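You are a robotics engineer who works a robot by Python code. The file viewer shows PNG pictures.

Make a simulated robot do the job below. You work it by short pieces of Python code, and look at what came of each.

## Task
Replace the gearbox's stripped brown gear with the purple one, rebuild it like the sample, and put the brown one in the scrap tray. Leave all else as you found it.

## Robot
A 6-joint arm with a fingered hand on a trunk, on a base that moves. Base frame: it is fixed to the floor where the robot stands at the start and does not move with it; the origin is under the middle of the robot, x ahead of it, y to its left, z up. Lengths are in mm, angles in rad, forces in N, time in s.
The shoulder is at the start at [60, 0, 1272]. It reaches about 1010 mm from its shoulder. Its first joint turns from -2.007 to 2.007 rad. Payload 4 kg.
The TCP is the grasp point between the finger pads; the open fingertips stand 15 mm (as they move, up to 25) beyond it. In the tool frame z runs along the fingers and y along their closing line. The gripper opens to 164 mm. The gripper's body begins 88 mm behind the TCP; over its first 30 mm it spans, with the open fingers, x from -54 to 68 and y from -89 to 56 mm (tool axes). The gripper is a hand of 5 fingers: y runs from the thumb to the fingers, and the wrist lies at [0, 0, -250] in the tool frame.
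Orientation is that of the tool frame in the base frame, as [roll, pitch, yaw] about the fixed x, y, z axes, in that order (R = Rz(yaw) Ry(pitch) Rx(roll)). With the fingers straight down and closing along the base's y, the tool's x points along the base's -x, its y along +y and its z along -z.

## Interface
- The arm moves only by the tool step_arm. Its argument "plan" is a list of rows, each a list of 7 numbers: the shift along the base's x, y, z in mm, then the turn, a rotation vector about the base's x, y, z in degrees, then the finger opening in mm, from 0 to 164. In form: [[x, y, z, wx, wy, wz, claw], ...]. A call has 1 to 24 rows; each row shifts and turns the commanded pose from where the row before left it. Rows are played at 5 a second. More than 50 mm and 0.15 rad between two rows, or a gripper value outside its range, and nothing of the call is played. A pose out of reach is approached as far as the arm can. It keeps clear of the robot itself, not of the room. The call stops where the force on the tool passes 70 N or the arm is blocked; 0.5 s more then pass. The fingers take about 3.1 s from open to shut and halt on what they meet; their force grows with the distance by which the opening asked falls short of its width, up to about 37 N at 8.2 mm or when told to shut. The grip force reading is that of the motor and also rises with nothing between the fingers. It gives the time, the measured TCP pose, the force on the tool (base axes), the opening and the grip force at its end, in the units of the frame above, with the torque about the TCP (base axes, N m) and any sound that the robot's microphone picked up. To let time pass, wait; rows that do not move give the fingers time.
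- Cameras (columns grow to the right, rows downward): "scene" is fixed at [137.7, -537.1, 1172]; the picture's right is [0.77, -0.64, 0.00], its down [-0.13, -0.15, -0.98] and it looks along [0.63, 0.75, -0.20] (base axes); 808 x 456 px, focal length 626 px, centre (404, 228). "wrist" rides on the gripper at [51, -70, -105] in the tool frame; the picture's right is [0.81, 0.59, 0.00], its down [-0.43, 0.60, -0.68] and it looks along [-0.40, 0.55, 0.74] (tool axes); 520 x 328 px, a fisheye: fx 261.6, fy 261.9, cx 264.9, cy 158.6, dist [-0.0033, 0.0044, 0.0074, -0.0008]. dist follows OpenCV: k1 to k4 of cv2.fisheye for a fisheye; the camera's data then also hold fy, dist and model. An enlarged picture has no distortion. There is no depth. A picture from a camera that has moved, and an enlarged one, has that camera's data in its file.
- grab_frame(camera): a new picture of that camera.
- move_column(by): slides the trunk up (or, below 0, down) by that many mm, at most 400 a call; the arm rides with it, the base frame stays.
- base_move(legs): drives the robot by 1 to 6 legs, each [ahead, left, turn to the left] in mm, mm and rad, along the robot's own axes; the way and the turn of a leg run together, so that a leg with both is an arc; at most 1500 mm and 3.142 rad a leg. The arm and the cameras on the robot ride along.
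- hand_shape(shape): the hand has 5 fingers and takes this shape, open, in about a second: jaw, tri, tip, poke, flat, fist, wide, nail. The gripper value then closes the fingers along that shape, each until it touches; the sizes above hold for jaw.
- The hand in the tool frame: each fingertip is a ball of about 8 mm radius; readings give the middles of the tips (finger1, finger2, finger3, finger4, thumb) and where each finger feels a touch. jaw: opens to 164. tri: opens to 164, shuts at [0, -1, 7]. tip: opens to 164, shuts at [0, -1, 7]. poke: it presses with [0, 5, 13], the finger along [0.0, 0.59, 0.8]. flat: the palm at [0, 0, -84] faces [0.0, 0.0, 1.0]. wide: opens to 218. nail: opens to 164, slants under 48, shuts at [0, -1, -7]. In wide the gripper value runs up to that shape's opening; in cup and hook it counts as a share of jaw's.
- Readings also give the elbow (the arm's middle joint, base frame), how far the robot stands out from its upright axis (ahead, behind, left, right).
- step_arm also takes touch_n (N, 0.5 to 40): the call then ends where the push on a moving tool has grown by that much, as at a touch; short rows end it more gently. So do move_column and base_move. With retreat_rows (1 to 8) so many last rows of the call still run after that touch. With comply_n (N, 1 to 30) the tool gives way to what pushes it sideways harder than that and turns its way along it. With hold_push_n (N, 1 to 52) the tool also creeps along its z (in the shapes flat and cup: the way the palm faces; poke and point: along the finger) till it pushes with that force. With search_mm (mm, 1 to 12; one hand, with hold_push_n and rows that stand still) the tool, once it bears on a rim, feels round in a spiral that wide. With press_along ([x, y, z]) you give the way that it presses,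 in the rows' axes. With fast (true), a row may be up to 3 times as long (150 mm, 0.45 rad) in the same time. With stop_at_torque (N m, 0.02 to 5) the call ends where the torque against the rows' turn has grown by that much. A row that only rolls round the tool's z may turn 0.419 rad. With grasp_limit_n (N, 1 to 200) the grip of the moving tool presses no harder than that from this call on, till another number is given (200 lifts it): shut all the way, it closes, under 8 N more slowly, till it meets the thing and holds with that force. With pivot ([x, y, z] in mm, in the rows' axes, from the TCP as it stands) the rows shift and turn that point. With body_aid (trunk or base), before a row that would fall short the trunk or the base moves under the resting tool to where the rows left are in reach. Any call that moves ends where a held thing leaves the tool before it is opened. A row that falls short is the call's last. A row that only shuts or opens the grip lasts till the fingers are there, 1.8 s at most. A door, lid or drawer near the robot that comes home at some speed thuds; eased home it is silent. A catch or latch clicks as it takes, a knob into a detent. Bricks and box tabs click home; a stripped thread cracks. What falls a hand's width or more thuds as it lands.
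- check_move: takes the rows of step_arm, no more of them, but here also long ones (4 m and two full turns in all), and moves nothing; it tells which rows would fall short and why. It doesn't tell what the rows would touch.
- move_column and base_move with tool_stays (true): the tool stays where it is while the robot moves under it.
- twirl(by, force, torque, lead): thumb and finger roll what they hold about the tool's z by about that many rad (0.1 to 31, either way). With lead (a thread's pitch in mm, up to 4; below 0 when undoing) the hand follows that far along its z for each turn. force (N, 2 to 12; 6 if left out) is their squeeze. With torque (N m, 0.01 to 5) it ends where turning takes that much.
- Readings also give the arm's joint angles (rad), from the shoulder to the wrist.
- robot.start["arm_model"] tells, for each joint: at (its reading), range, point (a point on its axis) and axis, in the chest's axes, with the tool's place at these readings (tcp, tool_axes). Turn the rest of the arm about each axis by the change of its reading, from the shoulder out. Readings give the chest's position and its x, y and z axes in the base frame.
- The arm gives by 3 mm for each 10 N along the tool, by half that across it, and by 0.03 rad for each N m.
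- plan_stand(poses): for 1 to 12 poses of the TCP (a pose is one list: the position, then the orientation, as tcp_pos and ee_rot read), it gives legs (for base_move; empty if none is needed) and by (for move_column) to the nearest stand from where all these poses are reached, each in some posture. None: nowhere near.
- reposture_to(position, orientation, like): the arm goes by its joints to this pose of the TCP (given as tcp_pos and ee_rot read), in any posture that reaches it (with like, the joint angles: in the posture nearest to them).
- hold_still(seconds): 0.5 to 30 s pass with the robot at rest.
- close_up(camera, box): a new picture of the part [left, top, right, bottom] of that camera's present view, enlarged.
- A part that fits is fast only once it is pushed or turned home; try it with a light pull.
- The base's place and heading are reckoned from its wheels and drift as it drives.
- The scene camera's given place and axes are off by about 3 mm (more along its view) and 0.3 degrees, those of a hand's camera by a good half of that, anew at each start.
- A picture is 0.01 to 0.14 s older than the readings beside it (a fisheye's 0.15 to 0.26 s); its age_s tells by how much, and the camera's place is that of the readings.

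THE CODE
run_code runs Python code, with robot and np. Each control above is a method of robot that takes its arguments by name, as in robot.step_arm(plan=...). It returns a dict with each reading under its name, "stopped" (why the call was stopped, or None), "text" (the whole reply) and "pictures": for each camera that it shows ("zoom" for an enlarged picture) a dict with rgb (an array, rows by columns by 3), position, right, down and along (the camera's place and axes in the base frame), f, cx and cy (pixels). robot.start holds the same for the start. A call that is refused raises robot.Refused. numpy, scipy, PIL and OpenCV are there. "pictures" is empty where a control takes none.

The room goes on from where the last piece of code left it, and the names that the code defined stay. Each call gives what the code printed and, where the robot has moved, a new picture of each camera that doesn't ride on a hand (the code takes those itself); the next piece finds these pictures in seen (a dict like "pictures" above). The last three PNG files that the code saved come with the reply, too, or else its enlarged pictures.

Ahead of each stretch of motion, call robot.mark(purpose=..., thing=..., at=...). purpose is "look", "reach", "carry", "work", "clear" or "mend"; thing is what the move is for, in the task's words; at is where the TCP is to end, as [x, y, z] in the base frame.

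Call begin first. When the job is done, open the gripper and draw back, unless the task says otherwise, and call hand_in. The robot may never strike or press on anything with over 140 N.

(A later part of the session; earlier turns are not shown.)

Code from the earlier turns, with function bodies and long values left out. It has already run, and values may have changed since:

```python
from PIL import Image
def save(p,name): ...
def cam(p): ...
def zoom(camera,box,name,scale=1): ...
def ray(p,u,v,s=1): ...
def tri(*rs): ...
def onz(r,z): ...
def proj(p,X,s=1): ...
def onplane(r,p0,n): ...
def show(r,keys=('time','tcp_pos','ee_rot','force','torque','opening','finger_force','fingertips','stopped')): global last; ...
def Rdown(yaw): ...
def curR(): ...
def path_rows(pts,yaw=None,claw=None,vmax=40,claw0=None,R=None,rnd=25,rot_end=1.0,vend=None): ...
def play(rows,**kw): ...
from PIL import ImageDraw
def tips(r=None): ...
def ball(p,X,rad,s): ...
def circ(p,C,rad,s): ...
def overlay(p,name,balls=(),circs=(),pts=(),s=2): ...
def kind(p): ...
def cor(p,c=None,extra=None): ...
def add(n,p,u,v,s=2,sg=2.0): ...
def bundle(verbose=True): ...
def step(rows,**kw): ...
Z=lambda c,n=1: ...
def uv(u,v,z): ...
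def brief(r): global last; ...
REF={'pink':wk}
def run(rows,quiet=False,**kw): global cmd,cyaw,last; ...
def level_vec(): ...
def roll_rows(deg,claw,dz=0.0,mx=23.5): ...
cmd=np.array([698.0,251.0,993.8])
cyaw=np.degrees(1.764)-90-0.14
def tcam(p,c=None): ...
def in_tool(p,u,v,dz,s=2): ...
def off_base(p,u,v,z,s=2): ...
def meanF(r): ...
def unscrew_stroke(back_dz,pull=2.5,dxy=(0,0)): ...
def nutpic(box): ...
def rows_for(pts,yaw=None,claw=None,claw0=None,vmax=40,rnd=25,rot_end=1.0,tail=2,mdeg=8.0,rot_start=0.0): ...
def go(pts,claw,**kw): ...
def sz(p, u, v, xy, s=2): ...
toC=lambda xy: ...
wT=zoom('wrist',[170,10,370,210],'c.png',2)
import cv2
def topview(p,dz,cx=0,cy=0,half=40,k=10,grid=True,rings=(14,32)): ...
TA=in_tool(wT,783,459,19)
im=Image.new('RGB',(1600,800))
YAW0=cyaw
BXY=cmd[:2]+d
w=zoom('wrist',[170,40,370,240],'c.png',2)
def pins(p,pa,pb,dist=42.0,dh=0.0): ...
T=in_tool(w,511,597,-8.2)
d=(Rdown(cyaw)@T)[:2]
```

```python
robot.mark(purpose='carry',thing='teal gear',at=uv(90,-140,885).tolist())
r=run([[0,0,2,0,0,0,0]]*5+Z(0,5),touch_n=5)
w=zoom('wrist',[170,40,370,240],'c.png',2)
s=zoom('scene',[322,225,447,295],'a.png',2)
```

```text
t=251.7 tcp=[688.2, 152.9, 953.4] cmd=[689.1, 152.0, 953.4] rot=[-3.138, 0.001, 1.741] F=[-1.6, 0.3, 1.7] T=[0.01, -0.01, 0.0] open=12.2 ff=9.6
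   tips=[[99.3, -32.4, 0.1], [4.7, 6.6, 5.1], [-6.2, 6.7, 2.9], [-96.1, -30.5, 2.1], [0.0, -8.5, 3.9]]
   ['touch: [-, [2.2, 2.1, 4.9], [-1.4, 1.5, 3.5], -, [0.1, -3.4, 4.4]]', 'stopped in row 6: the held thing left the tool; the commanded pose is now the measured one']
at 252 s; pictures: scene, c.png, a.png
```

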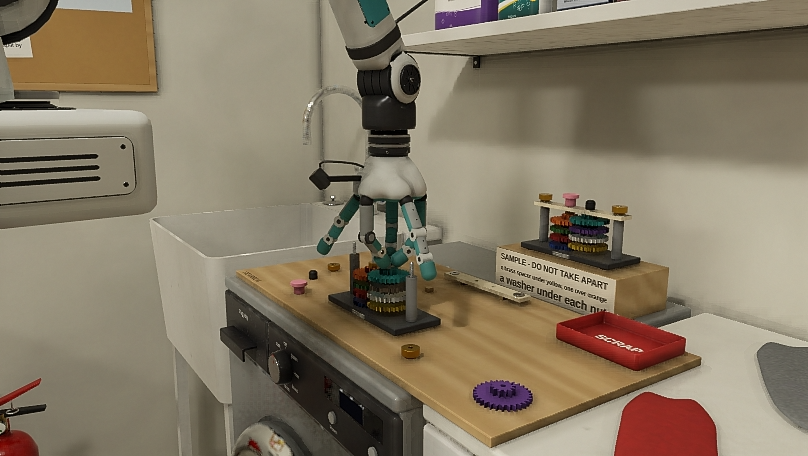

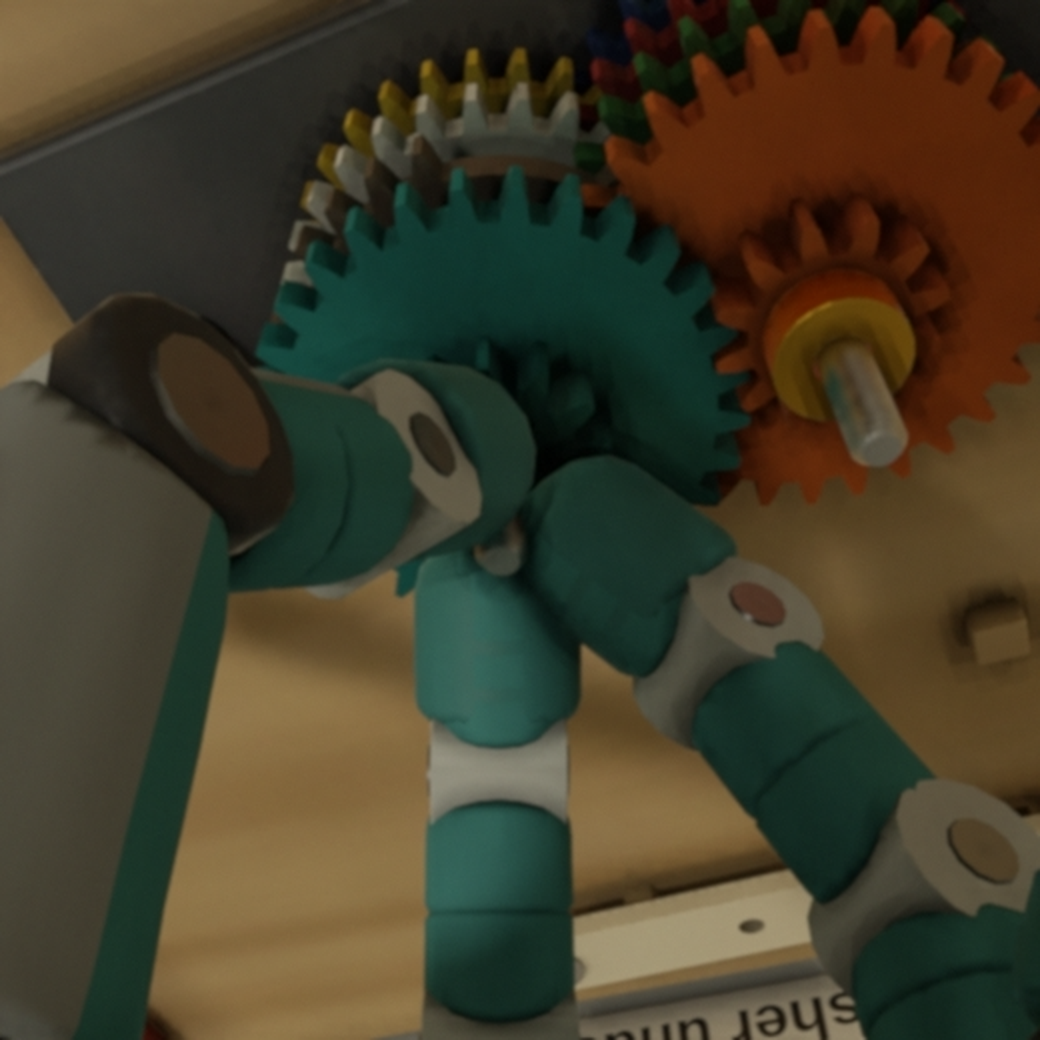

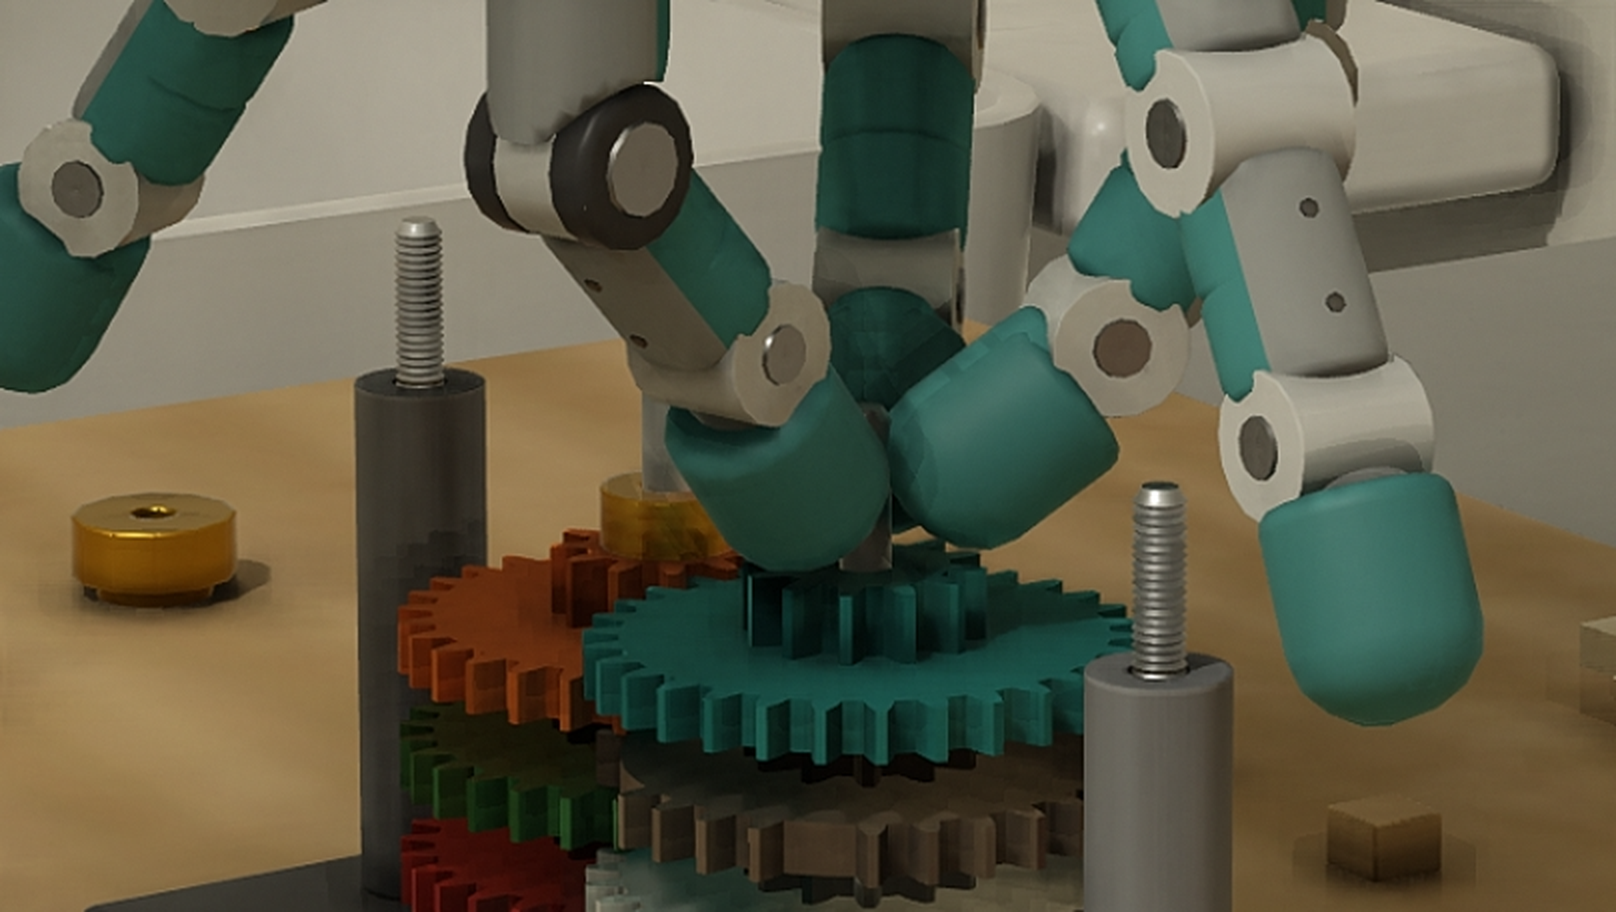

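```python
cmd=np.array([689.0,152.3,953.4])
robot.mark(purpose='mend',thing='teal gear, new grip with the nails',at=[689,152,985])
r=run(Z(36,1))
r=go([[689.0,152.3,988]],90,claw0=36,vmax=14,tail=0)
r=robot.hand_shape(shape='nail'); brief(r)
r=go([[689.0,152.3,975]],38,vmax=4,tail=6)
w=zoom('wrist',[170,40,370,240],'c.png',2)
s=zoom('scene',[322,215,447,285],'a.png',2)
```

```text
t=253.4 tcp=[690.5, 152.9, 952.2] cmd=[689.0, 152.3, 953.4] rot=[-3.138, 0.001, 1.741] F=[-0.1, 0.2, -0.2] T=[0.01, -0.04, 0.0] open=36.2 ff=0.1
   tips=[[108.4, -34.3, -6.8], [15.2, 19.9, 5.7], [-14.3, 20.4, 6.1], [-104.7, -35.0, -3.1], [-0.6, -26.2, 5.8]]
   ['mean force: [-0.24, 0.38, 0.58]']
t=254.7 tcp=[690.4, 153.3, 986.4] cmd=[689.0, 152.3, 988.0] rot=[-3.138, 0.001, 1.741] F=[0.2, 0.2, 0.0] T=[-0.01, 0.0, -0.01] open=84.5 ff=0.0
   tips=[[113.1, -36.8, -11.2], [29.3, 40.1, 7.1], [-29.3, 40.5, 6.4], [-104.7, -35.0, -3.1], [-0.5, -49.9, 6.7]]
   []
t=255.6 tcp=[690.4, 153.3, 986.3] cmd=[689.0, 152.3, 988.0] rot=[-3.138, 0.001, 1.741] F=[0.8, 0.4, -0.4] T=[0.0, -0.02, 0.0] open=158.1 ff=0.1
   tips=[[113.1, -36.8, -11.2], [51.8, 72.1, 7.4], [-52.0, 72.7, 6.7], [-112.0, -37.1, -10.3], [-0.3, -90.4, 6.7]]
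   []
t=258.3 tcp=[690.1, 151.2, 974.4] cmd=[689.0, 152.3, 975.0] rot=[-3.138, 0.001, 1.741] F=[-0.6, 0.5, 0.5] T=[0.03, 0.01, 0.02] open=43.9 ff=0.1
   tips=[[111.8, -37.0, -11.9], [16.1, 21.8, -7.8], [-15.8, 22.2, -8.3], [-112.9, -37.0, -10.8], [0.1, -31.6, -5.3]]
   ['mean force: [0.07, -0.01, 0.04]']
at 258 s; pictures: scene, c.png, a.png
```

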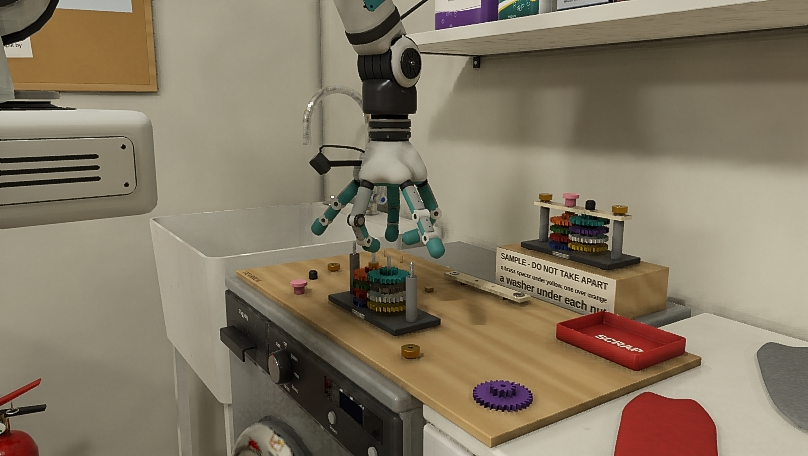

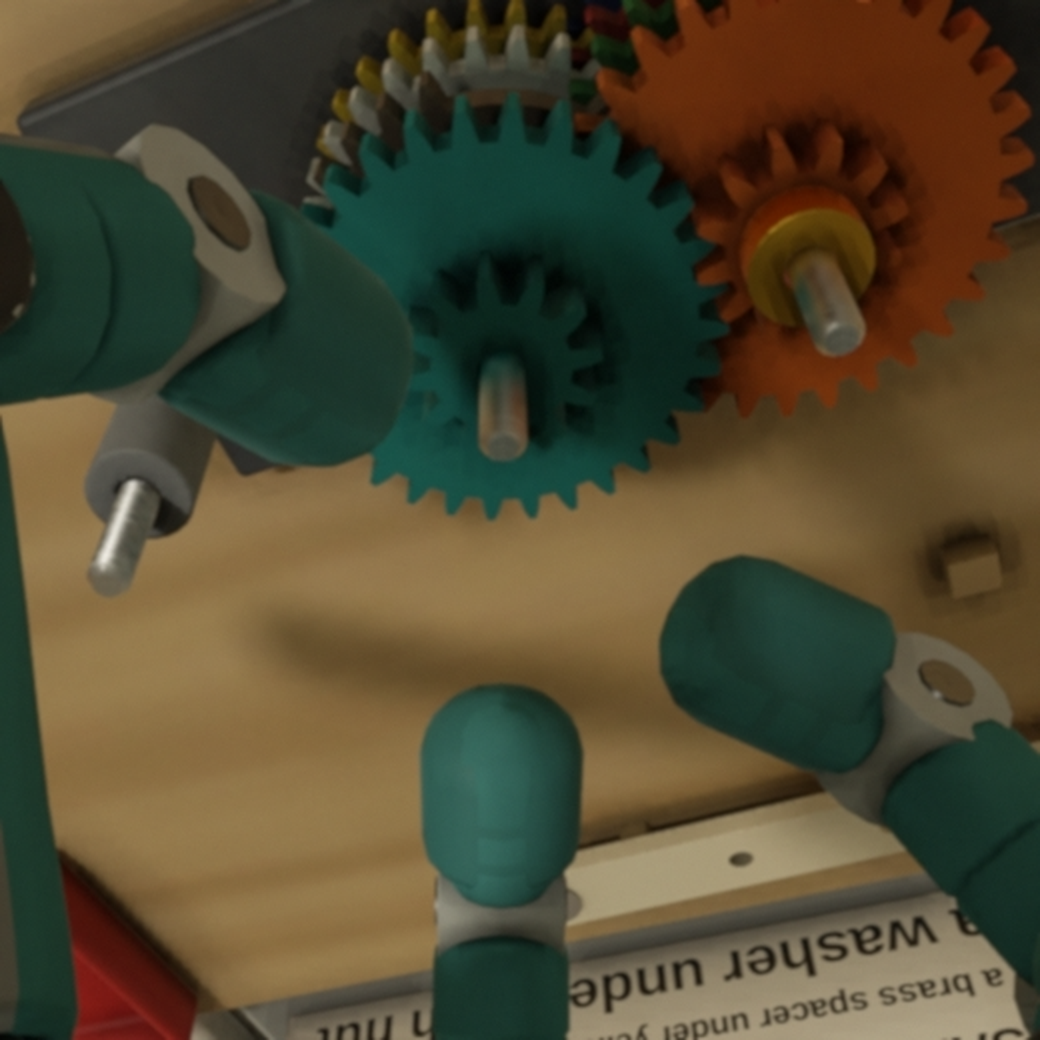

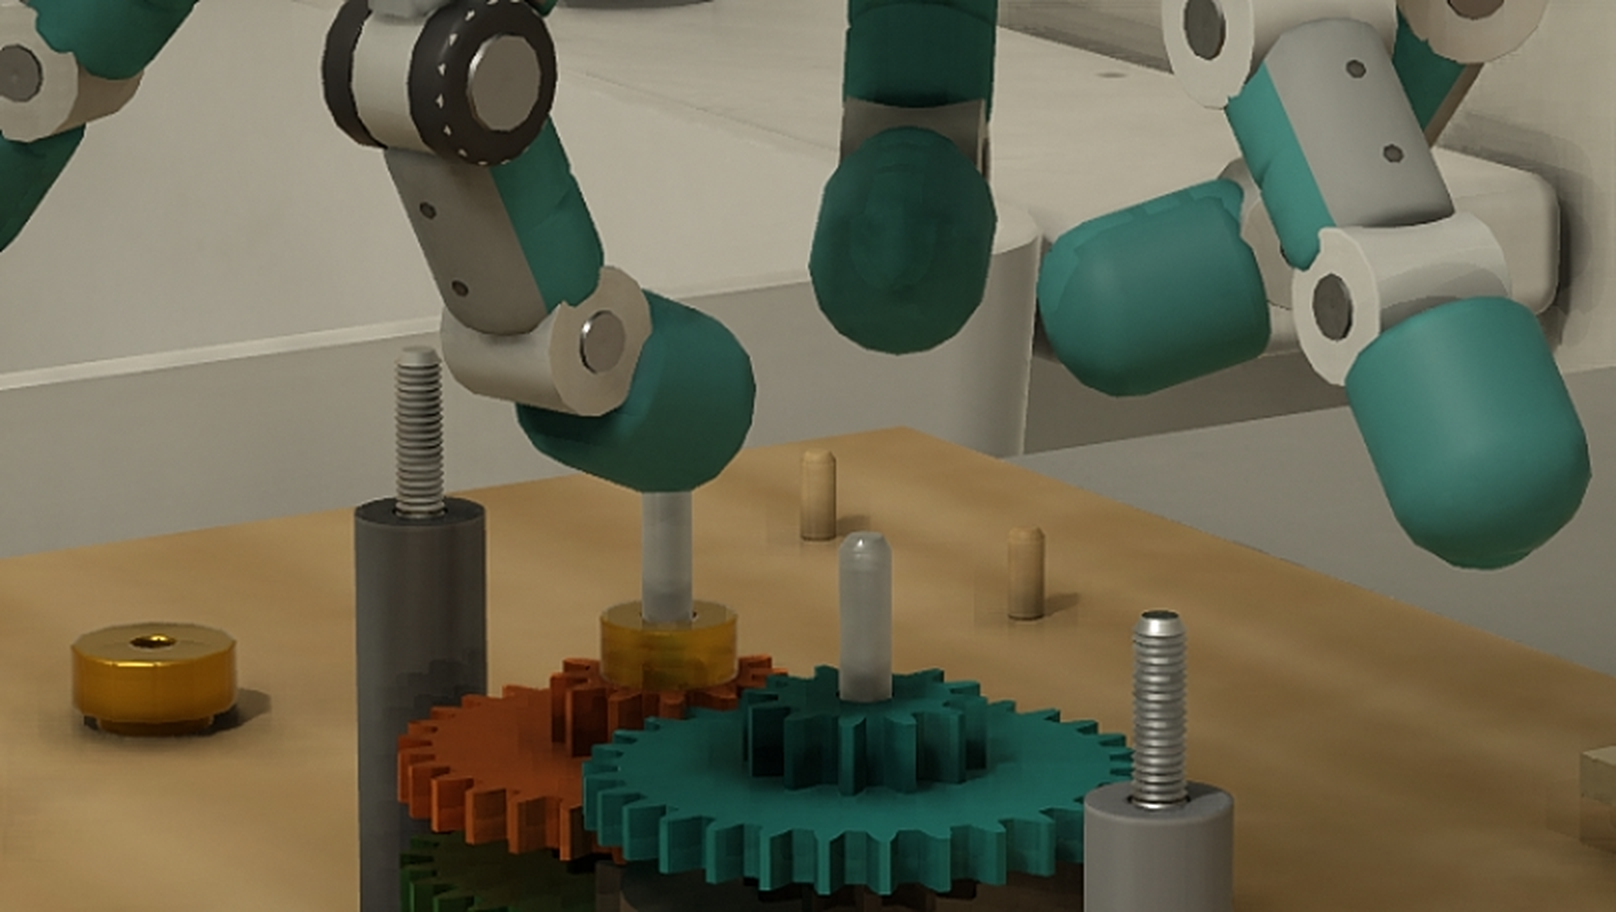

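```python
dz,a,b=pins(w,(838,337),(504,446)); print(dz,a,b)
T=in_tool(w,504,446,20.6); d=(Rdown(cyaw)@T)[:2]; print(T,d)
r=go([np.r_[cmd[:2]+d,945]],38,vmax=12,tail=0)
r=run([[0,0,-2,0,0,0,38]]*9,touch_n=3)
w=zoom('wrist',[170,40,370,240],'c.png',2)
s=zoom('scene',[322,225,447,295],'a.png',2)
```

```text
20.565338537736032 [40.89641492 10.21071739] [ 0.26313832 -0.41645686]
[ 0.24980579 -0.39723377 20.6       ] [-0.4331033   0.18060767]
t=259.5 tcp=[690.2, 153.5, 943.4] cmd=[688.6, 152.5, 945.0] rot=[-3.137, 0.001, 1.741] F=[0.4, 0.3, 0.8] T=[-0.01, -0.01, -0.02] open=38.7 ff=0.1
   tips=[[113.2, -37.6, -11.3], [16.1, 21.8, -7.8], [-16.0, 21.9, -7.3], [-111.5, -35.2, -9.2], [-0.5, -28.4, -8.7]]
   []
t=262.0 tcp=[689.8, 152.0, 928.4] cmd=[688.6, 152.5, 928.4] rot=[-3.138, 0.001, 1.741] F=[0.6, 0.0, 2.2] T=[-0.01, -0.05, 0.01] open=37.9 ff=0.2
   tips=[[113.2, -37.6, -11.3], [15.1, 21.8, -6.6], [-14.4, 22.1, -6.9], [-111.5, -35.2, -9.2], [0.4, -26.2, -7.2]]
   ['touch: [-, [14.9, 21.4, -0.5], [-14.5, 19.6, 0.0], -, [-0.3, -26.3, -0.2]]', "stopped in row 9: the force on the tool changed by as much as was asked; the commanded pose now lies on the row's line, as far along as the tool got"]
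at 262 s; pictures: scene, c.png, a.png
```

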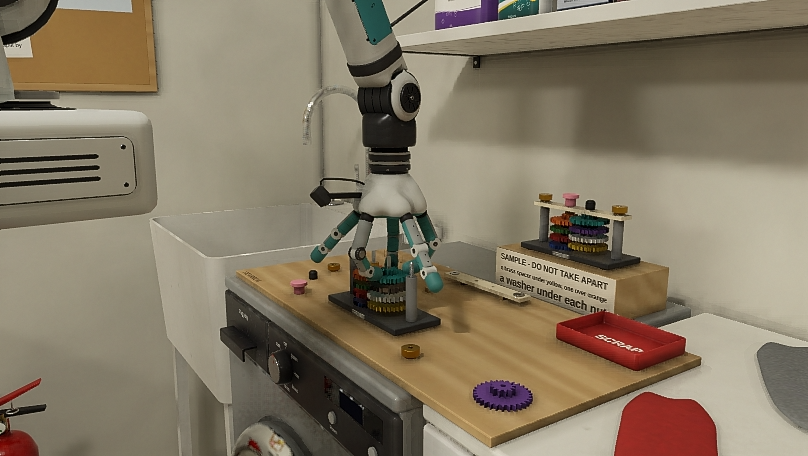

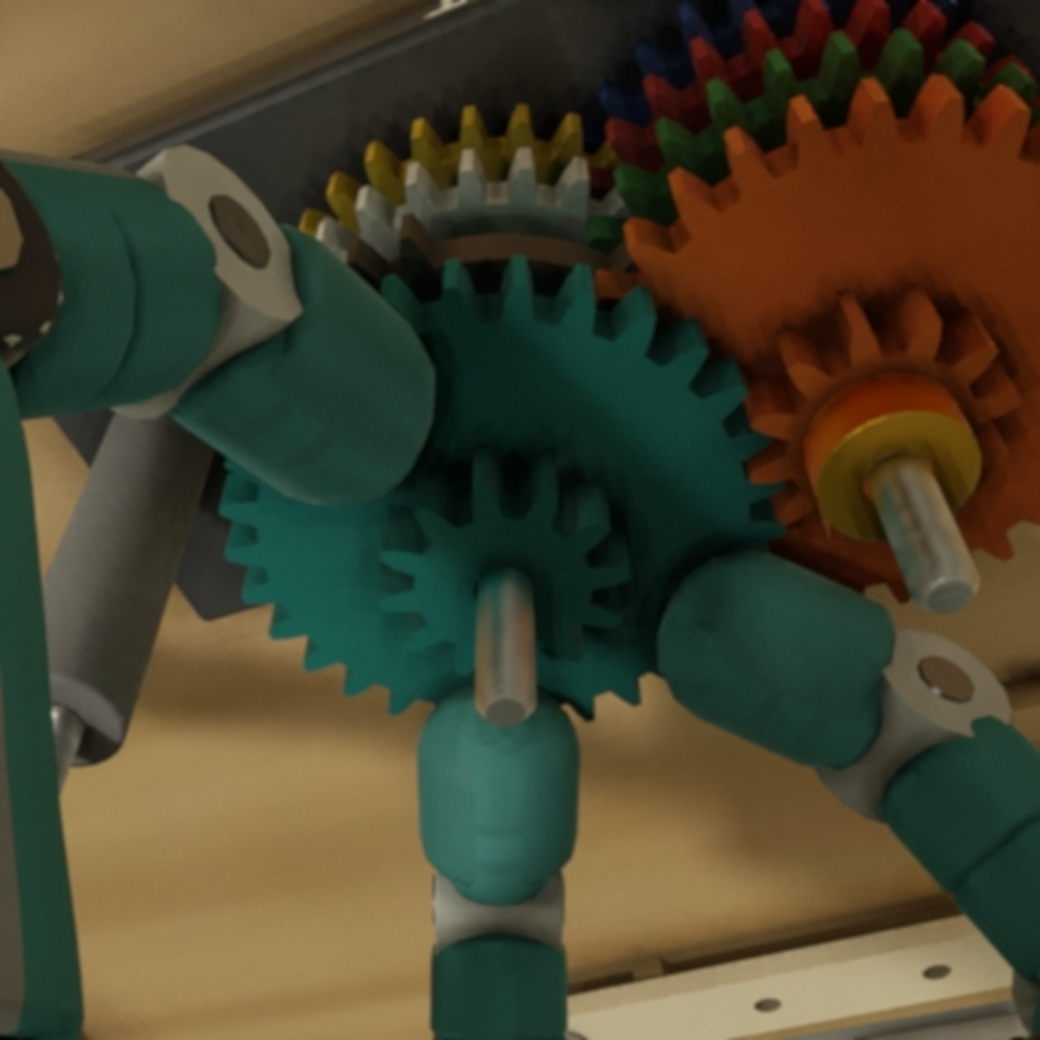

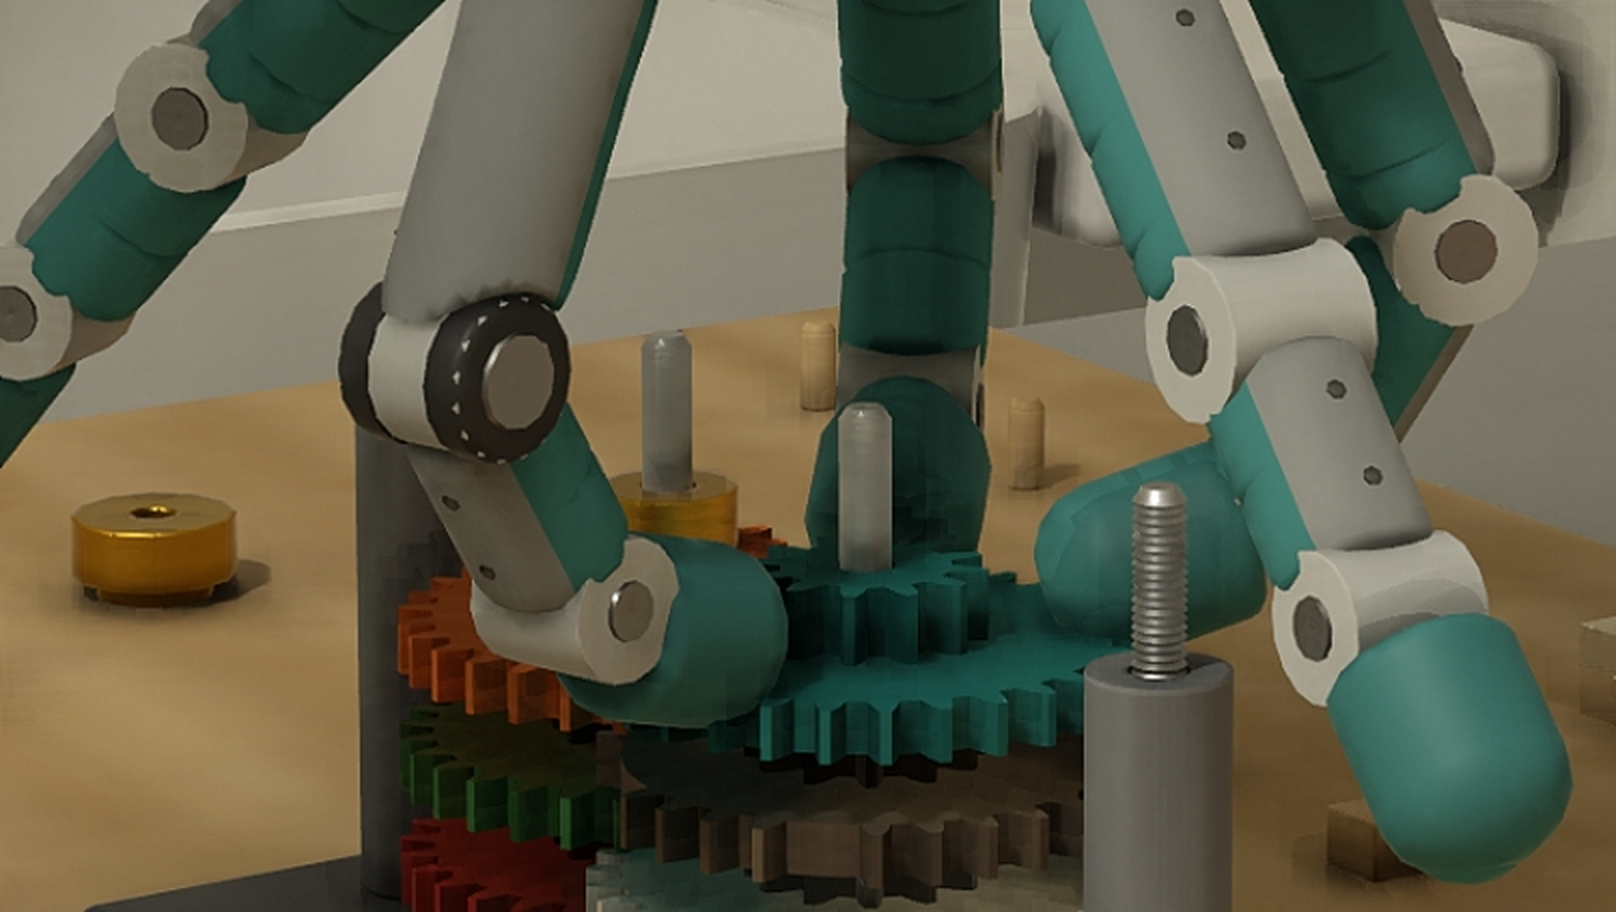

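```python
r=run(Z(0,4),grasp_limit_n=5,hold_push_n=3)
w=zoom('wrist',[170,40,370,240],'c.png',2)
s=zoom('scene',[322,225,447,295],'a.png',2)
```

```text
t=263.3 tcp=[688.9, 153.4, 927.9] cmd=[688.6, 152.5, 928.4] rot=[-3.138, 0.001, 1.741] F=[1.2, -0.5, 0.6] T=[0.01, -0.01, 0.01] open=18.9 ff=4.7
   tips=[[110.7, -36.1, -8.8], [10.3, 13.6, -8.0], [-9.5, 13.5, -8.2], [-108.6, -36.0, -7.2], [-0.5, -17.0, -8.7]]
   ['mean force: [0.25, -0.02, 2.73]', 'touch: [-, [5.9, 8.8, -6.0], [-6.9, 10.6, -5.6], -, [0.2, -12.3, -6.1]]']
at 263 s; pictures: scene, c.png, a.png
```

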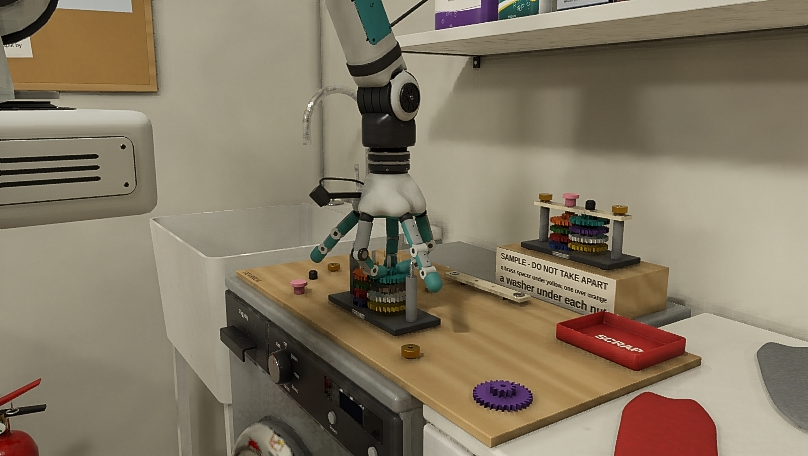

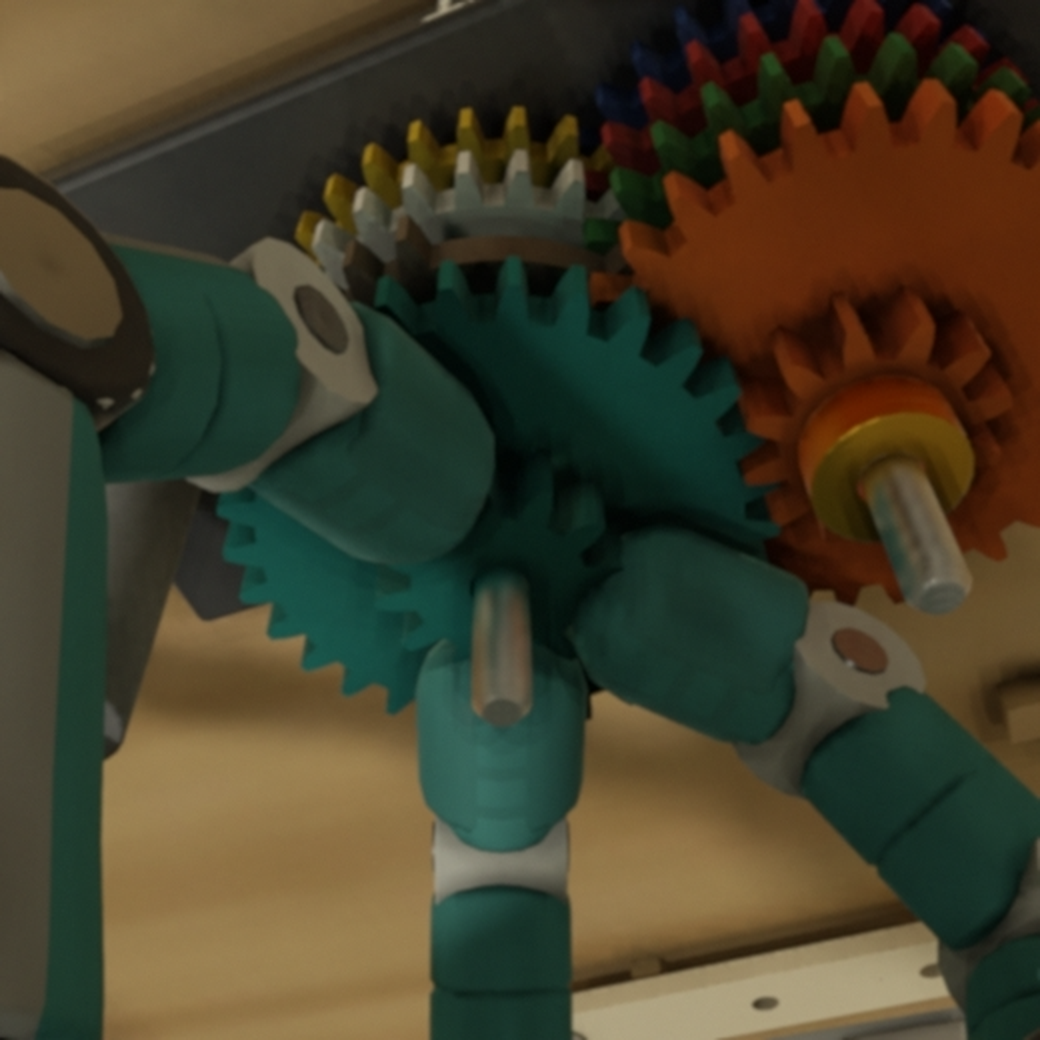

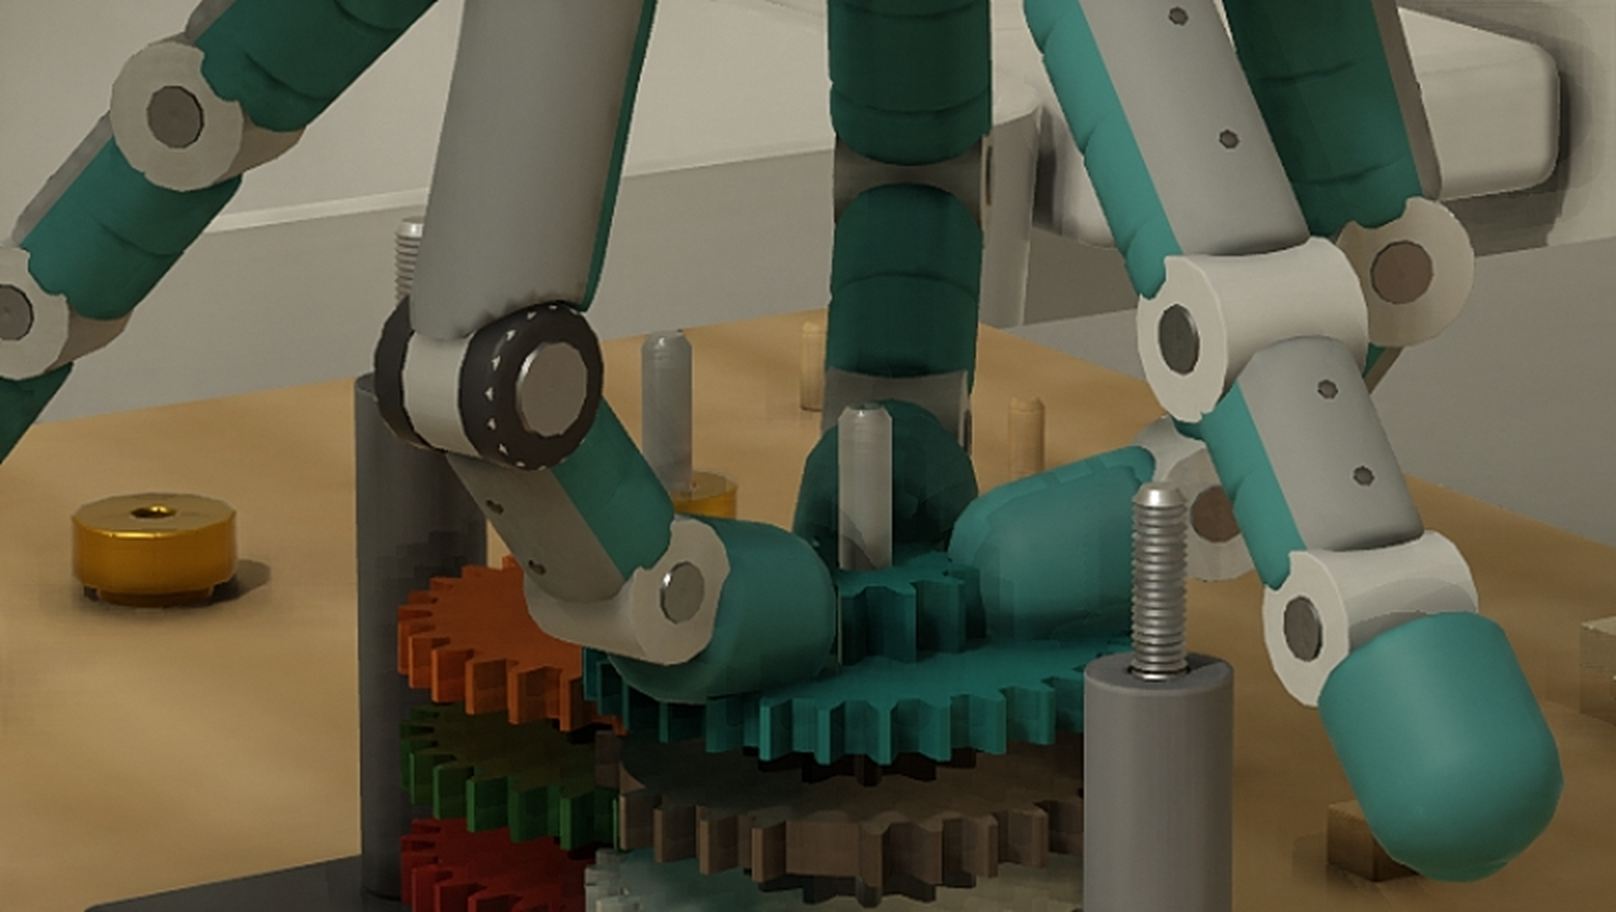

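```python
TEAL_ON=cmd.copy()
robot.mark(purpose='carry',thing='teal gear',at=uv(90,-140,868).tolist())
r=run([[0,0,2,0,0,0,0]]+[[0,0,3,0,0,0,0]]*3+Z(0,4),touch_n=6)
w=zoom('wrist',[170,40,370,240],'c.png',2)
s=zoom('scene',[322,225,447,295],'a.png',2)
```

```text
t=265.1 tcp=[691.2, 153.1, 939.7] cmd=[688.6, 152.5, 939.4] rot=[-3.138, 0.001, 1.741] F=[-0.8, 0.1, -0.5] T=[0.01, 0.02, 0.03] open=18.2 ff=5.2
   tips=[[94.1, -29.8, 2.9], [10.3, 13.6, -8.0], [-9.5, 13.5, -8.2], [-101.5, -33.8, -2.4], [-0.5, -17.0, -8.7]]
   ['mean force: [-0.19, 0.43, -0.44]', 'touch: [-, [5.3, 9.0, -7.5], [-4.8, 9.7, -7.8], -, [0.1, -10.6, -7.8]]']
at 265 s; pictures: scene, c.png, a.png
```

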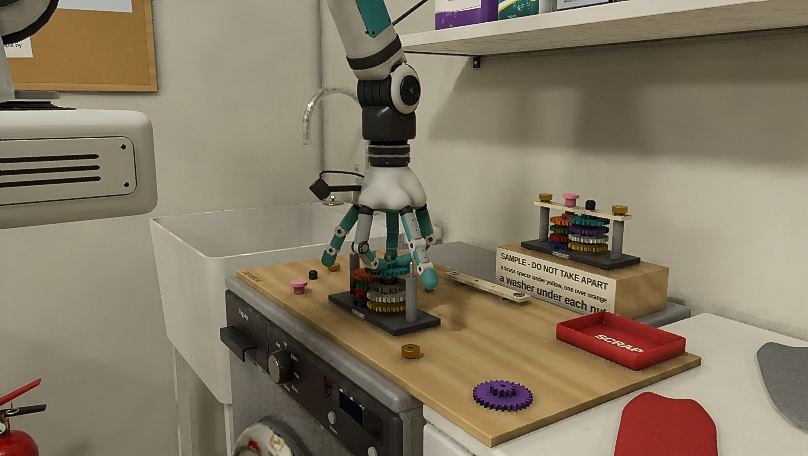

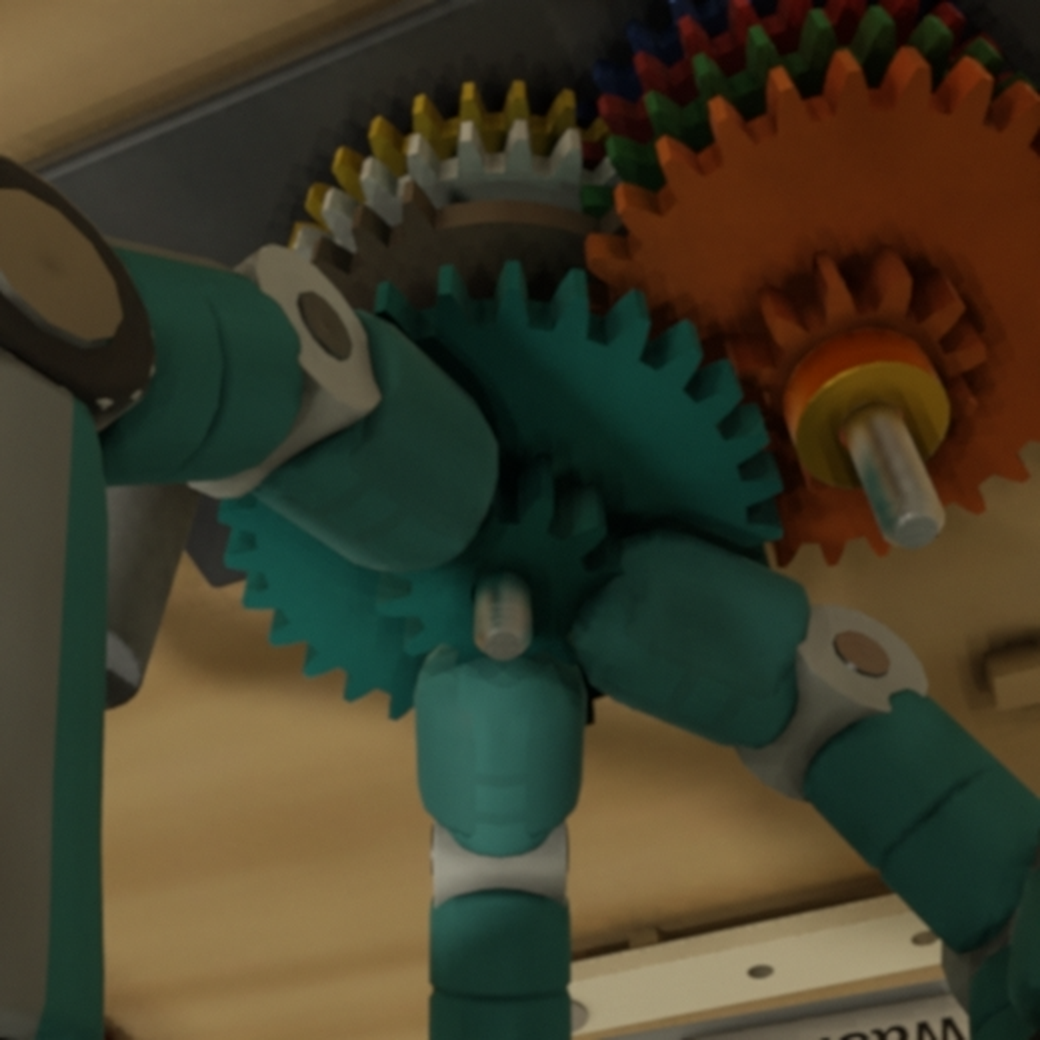

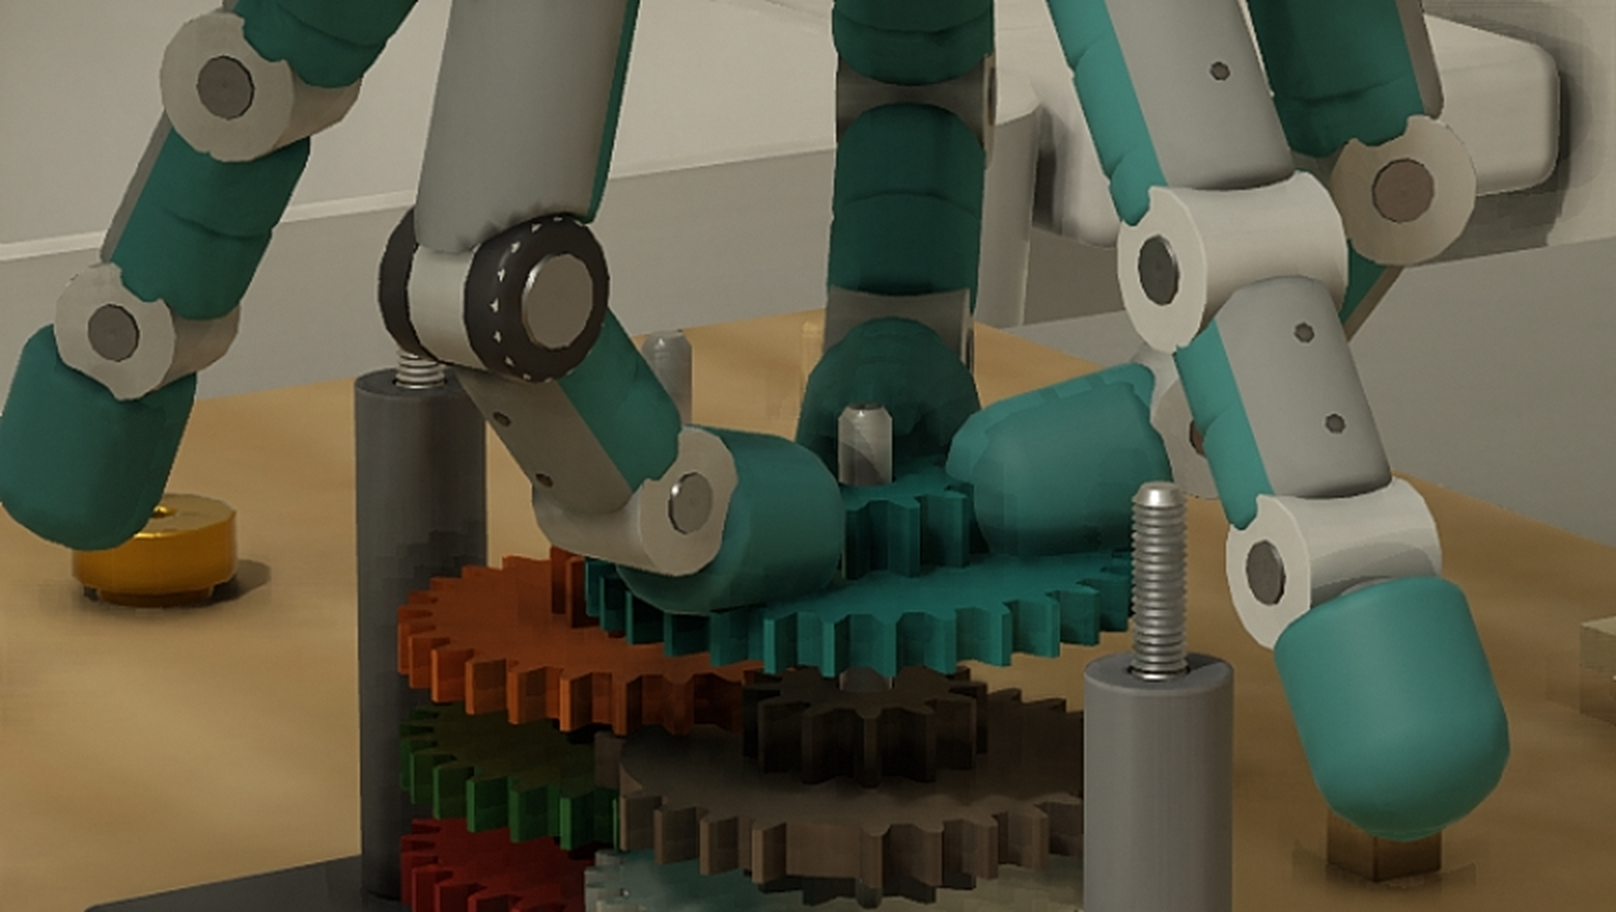

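```python
r=run([[0,0,4,0,0,0,0]]*7+Z(0,2),touch_n=6)
REF['teal']=zoom('wrist',[170,40,370,240],'b.png',2); REF['teal_cmd']=cmd.copy()
REF['teal_s']=zoom('scene',[322,215,447,285],'c.png',2)
if not r['stopped']:
    p=uv(122,-150,868)
    r=go([np.r_[cmd[:2],982],np.r_[p[:2],980],p+[0,0,12]],0,vmax=30,rnd=30,tail=0)
    r=run([[0,0,-2,0,0,0,0]]*8,touch_n=3)
s=zoom('scene',[420,265,570,350],'a.png',2)
```

```text
t=267.2 tcp=[689.7, 153.0, 967.1] cmd=[688.6, 152.5, 967.4] rot=[-3.138, 0.001, 1.741] F=[0.7, -0.6, -0.4] T=[0.0, 0.01, -0.01] open=18.0 ff=5.2
   tips=[[94.1, -29.8, 2.9], [10.3, 13.6, -8.0], [-10.3, 14.0, -7.2], [-101.5, -33.8, -2.4], [-0.5, -17.0, -8.7]]
   ['mean force: [-0.02, 0.17, -0.29]', 'touch: [-, [6.2, 9.7, -7.2], [-5.1, 10.0, -8.6], -, [0.3, -10.4, -8.6]]']
t=270.1 tcp=[796.3, 9.7, 878.2] cmd=[795.6, 11.8, 880.0] rot=[-3.138, 0.001, 1.741] F=[0.5, -0.4, 0.6] T=[-0.01, 0.0, 0.03] open=17.9 ff=5.1
   tips=[[94.1, -29.8, 2.9], [10.3, 13.6, -8.0], [-10.3, 14.0, -7.2], [-101.5, -33.8, -2.4], [-0.5, -17.0, -8.7]]
   ['touch: [-, [6.6, 8.4, -6.2], [-4.9, 10.1, -7.8], -, [-0.5, -10.4, -8.5]]']
t=272.0 tcp=[796.0, 10.6, 870.9] cmd=[795.6, 11.8, 870.9] rot=[-3.137, -0.005, 1.741] F=[0.9, -0.4, 1.8] T=[0.17, 0.09, -0.02] open=18.3 ff=5.9
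   tips=[[94.9, -31.1, 2.4], [10.3, 13.6, -8.0], [-9.7, 14.3, -8.1], [-101.5, -33.8, -2.4], [-0.5, -17.0, -8.7]]
   ['touch: [[95.2, -30.7, 8.7], [4.8, 9.5, -7.8], [-4.7, 9.9, -8.9], -, [0.5, -10.9, -7.8]]', "stopped in row 7: the force on the tool changed by as much as was asked; the commanded pose now lies on the row's line, as far along as the tool got"]
at 272 s; pictures: scene, b.png, c.png, a.png
```

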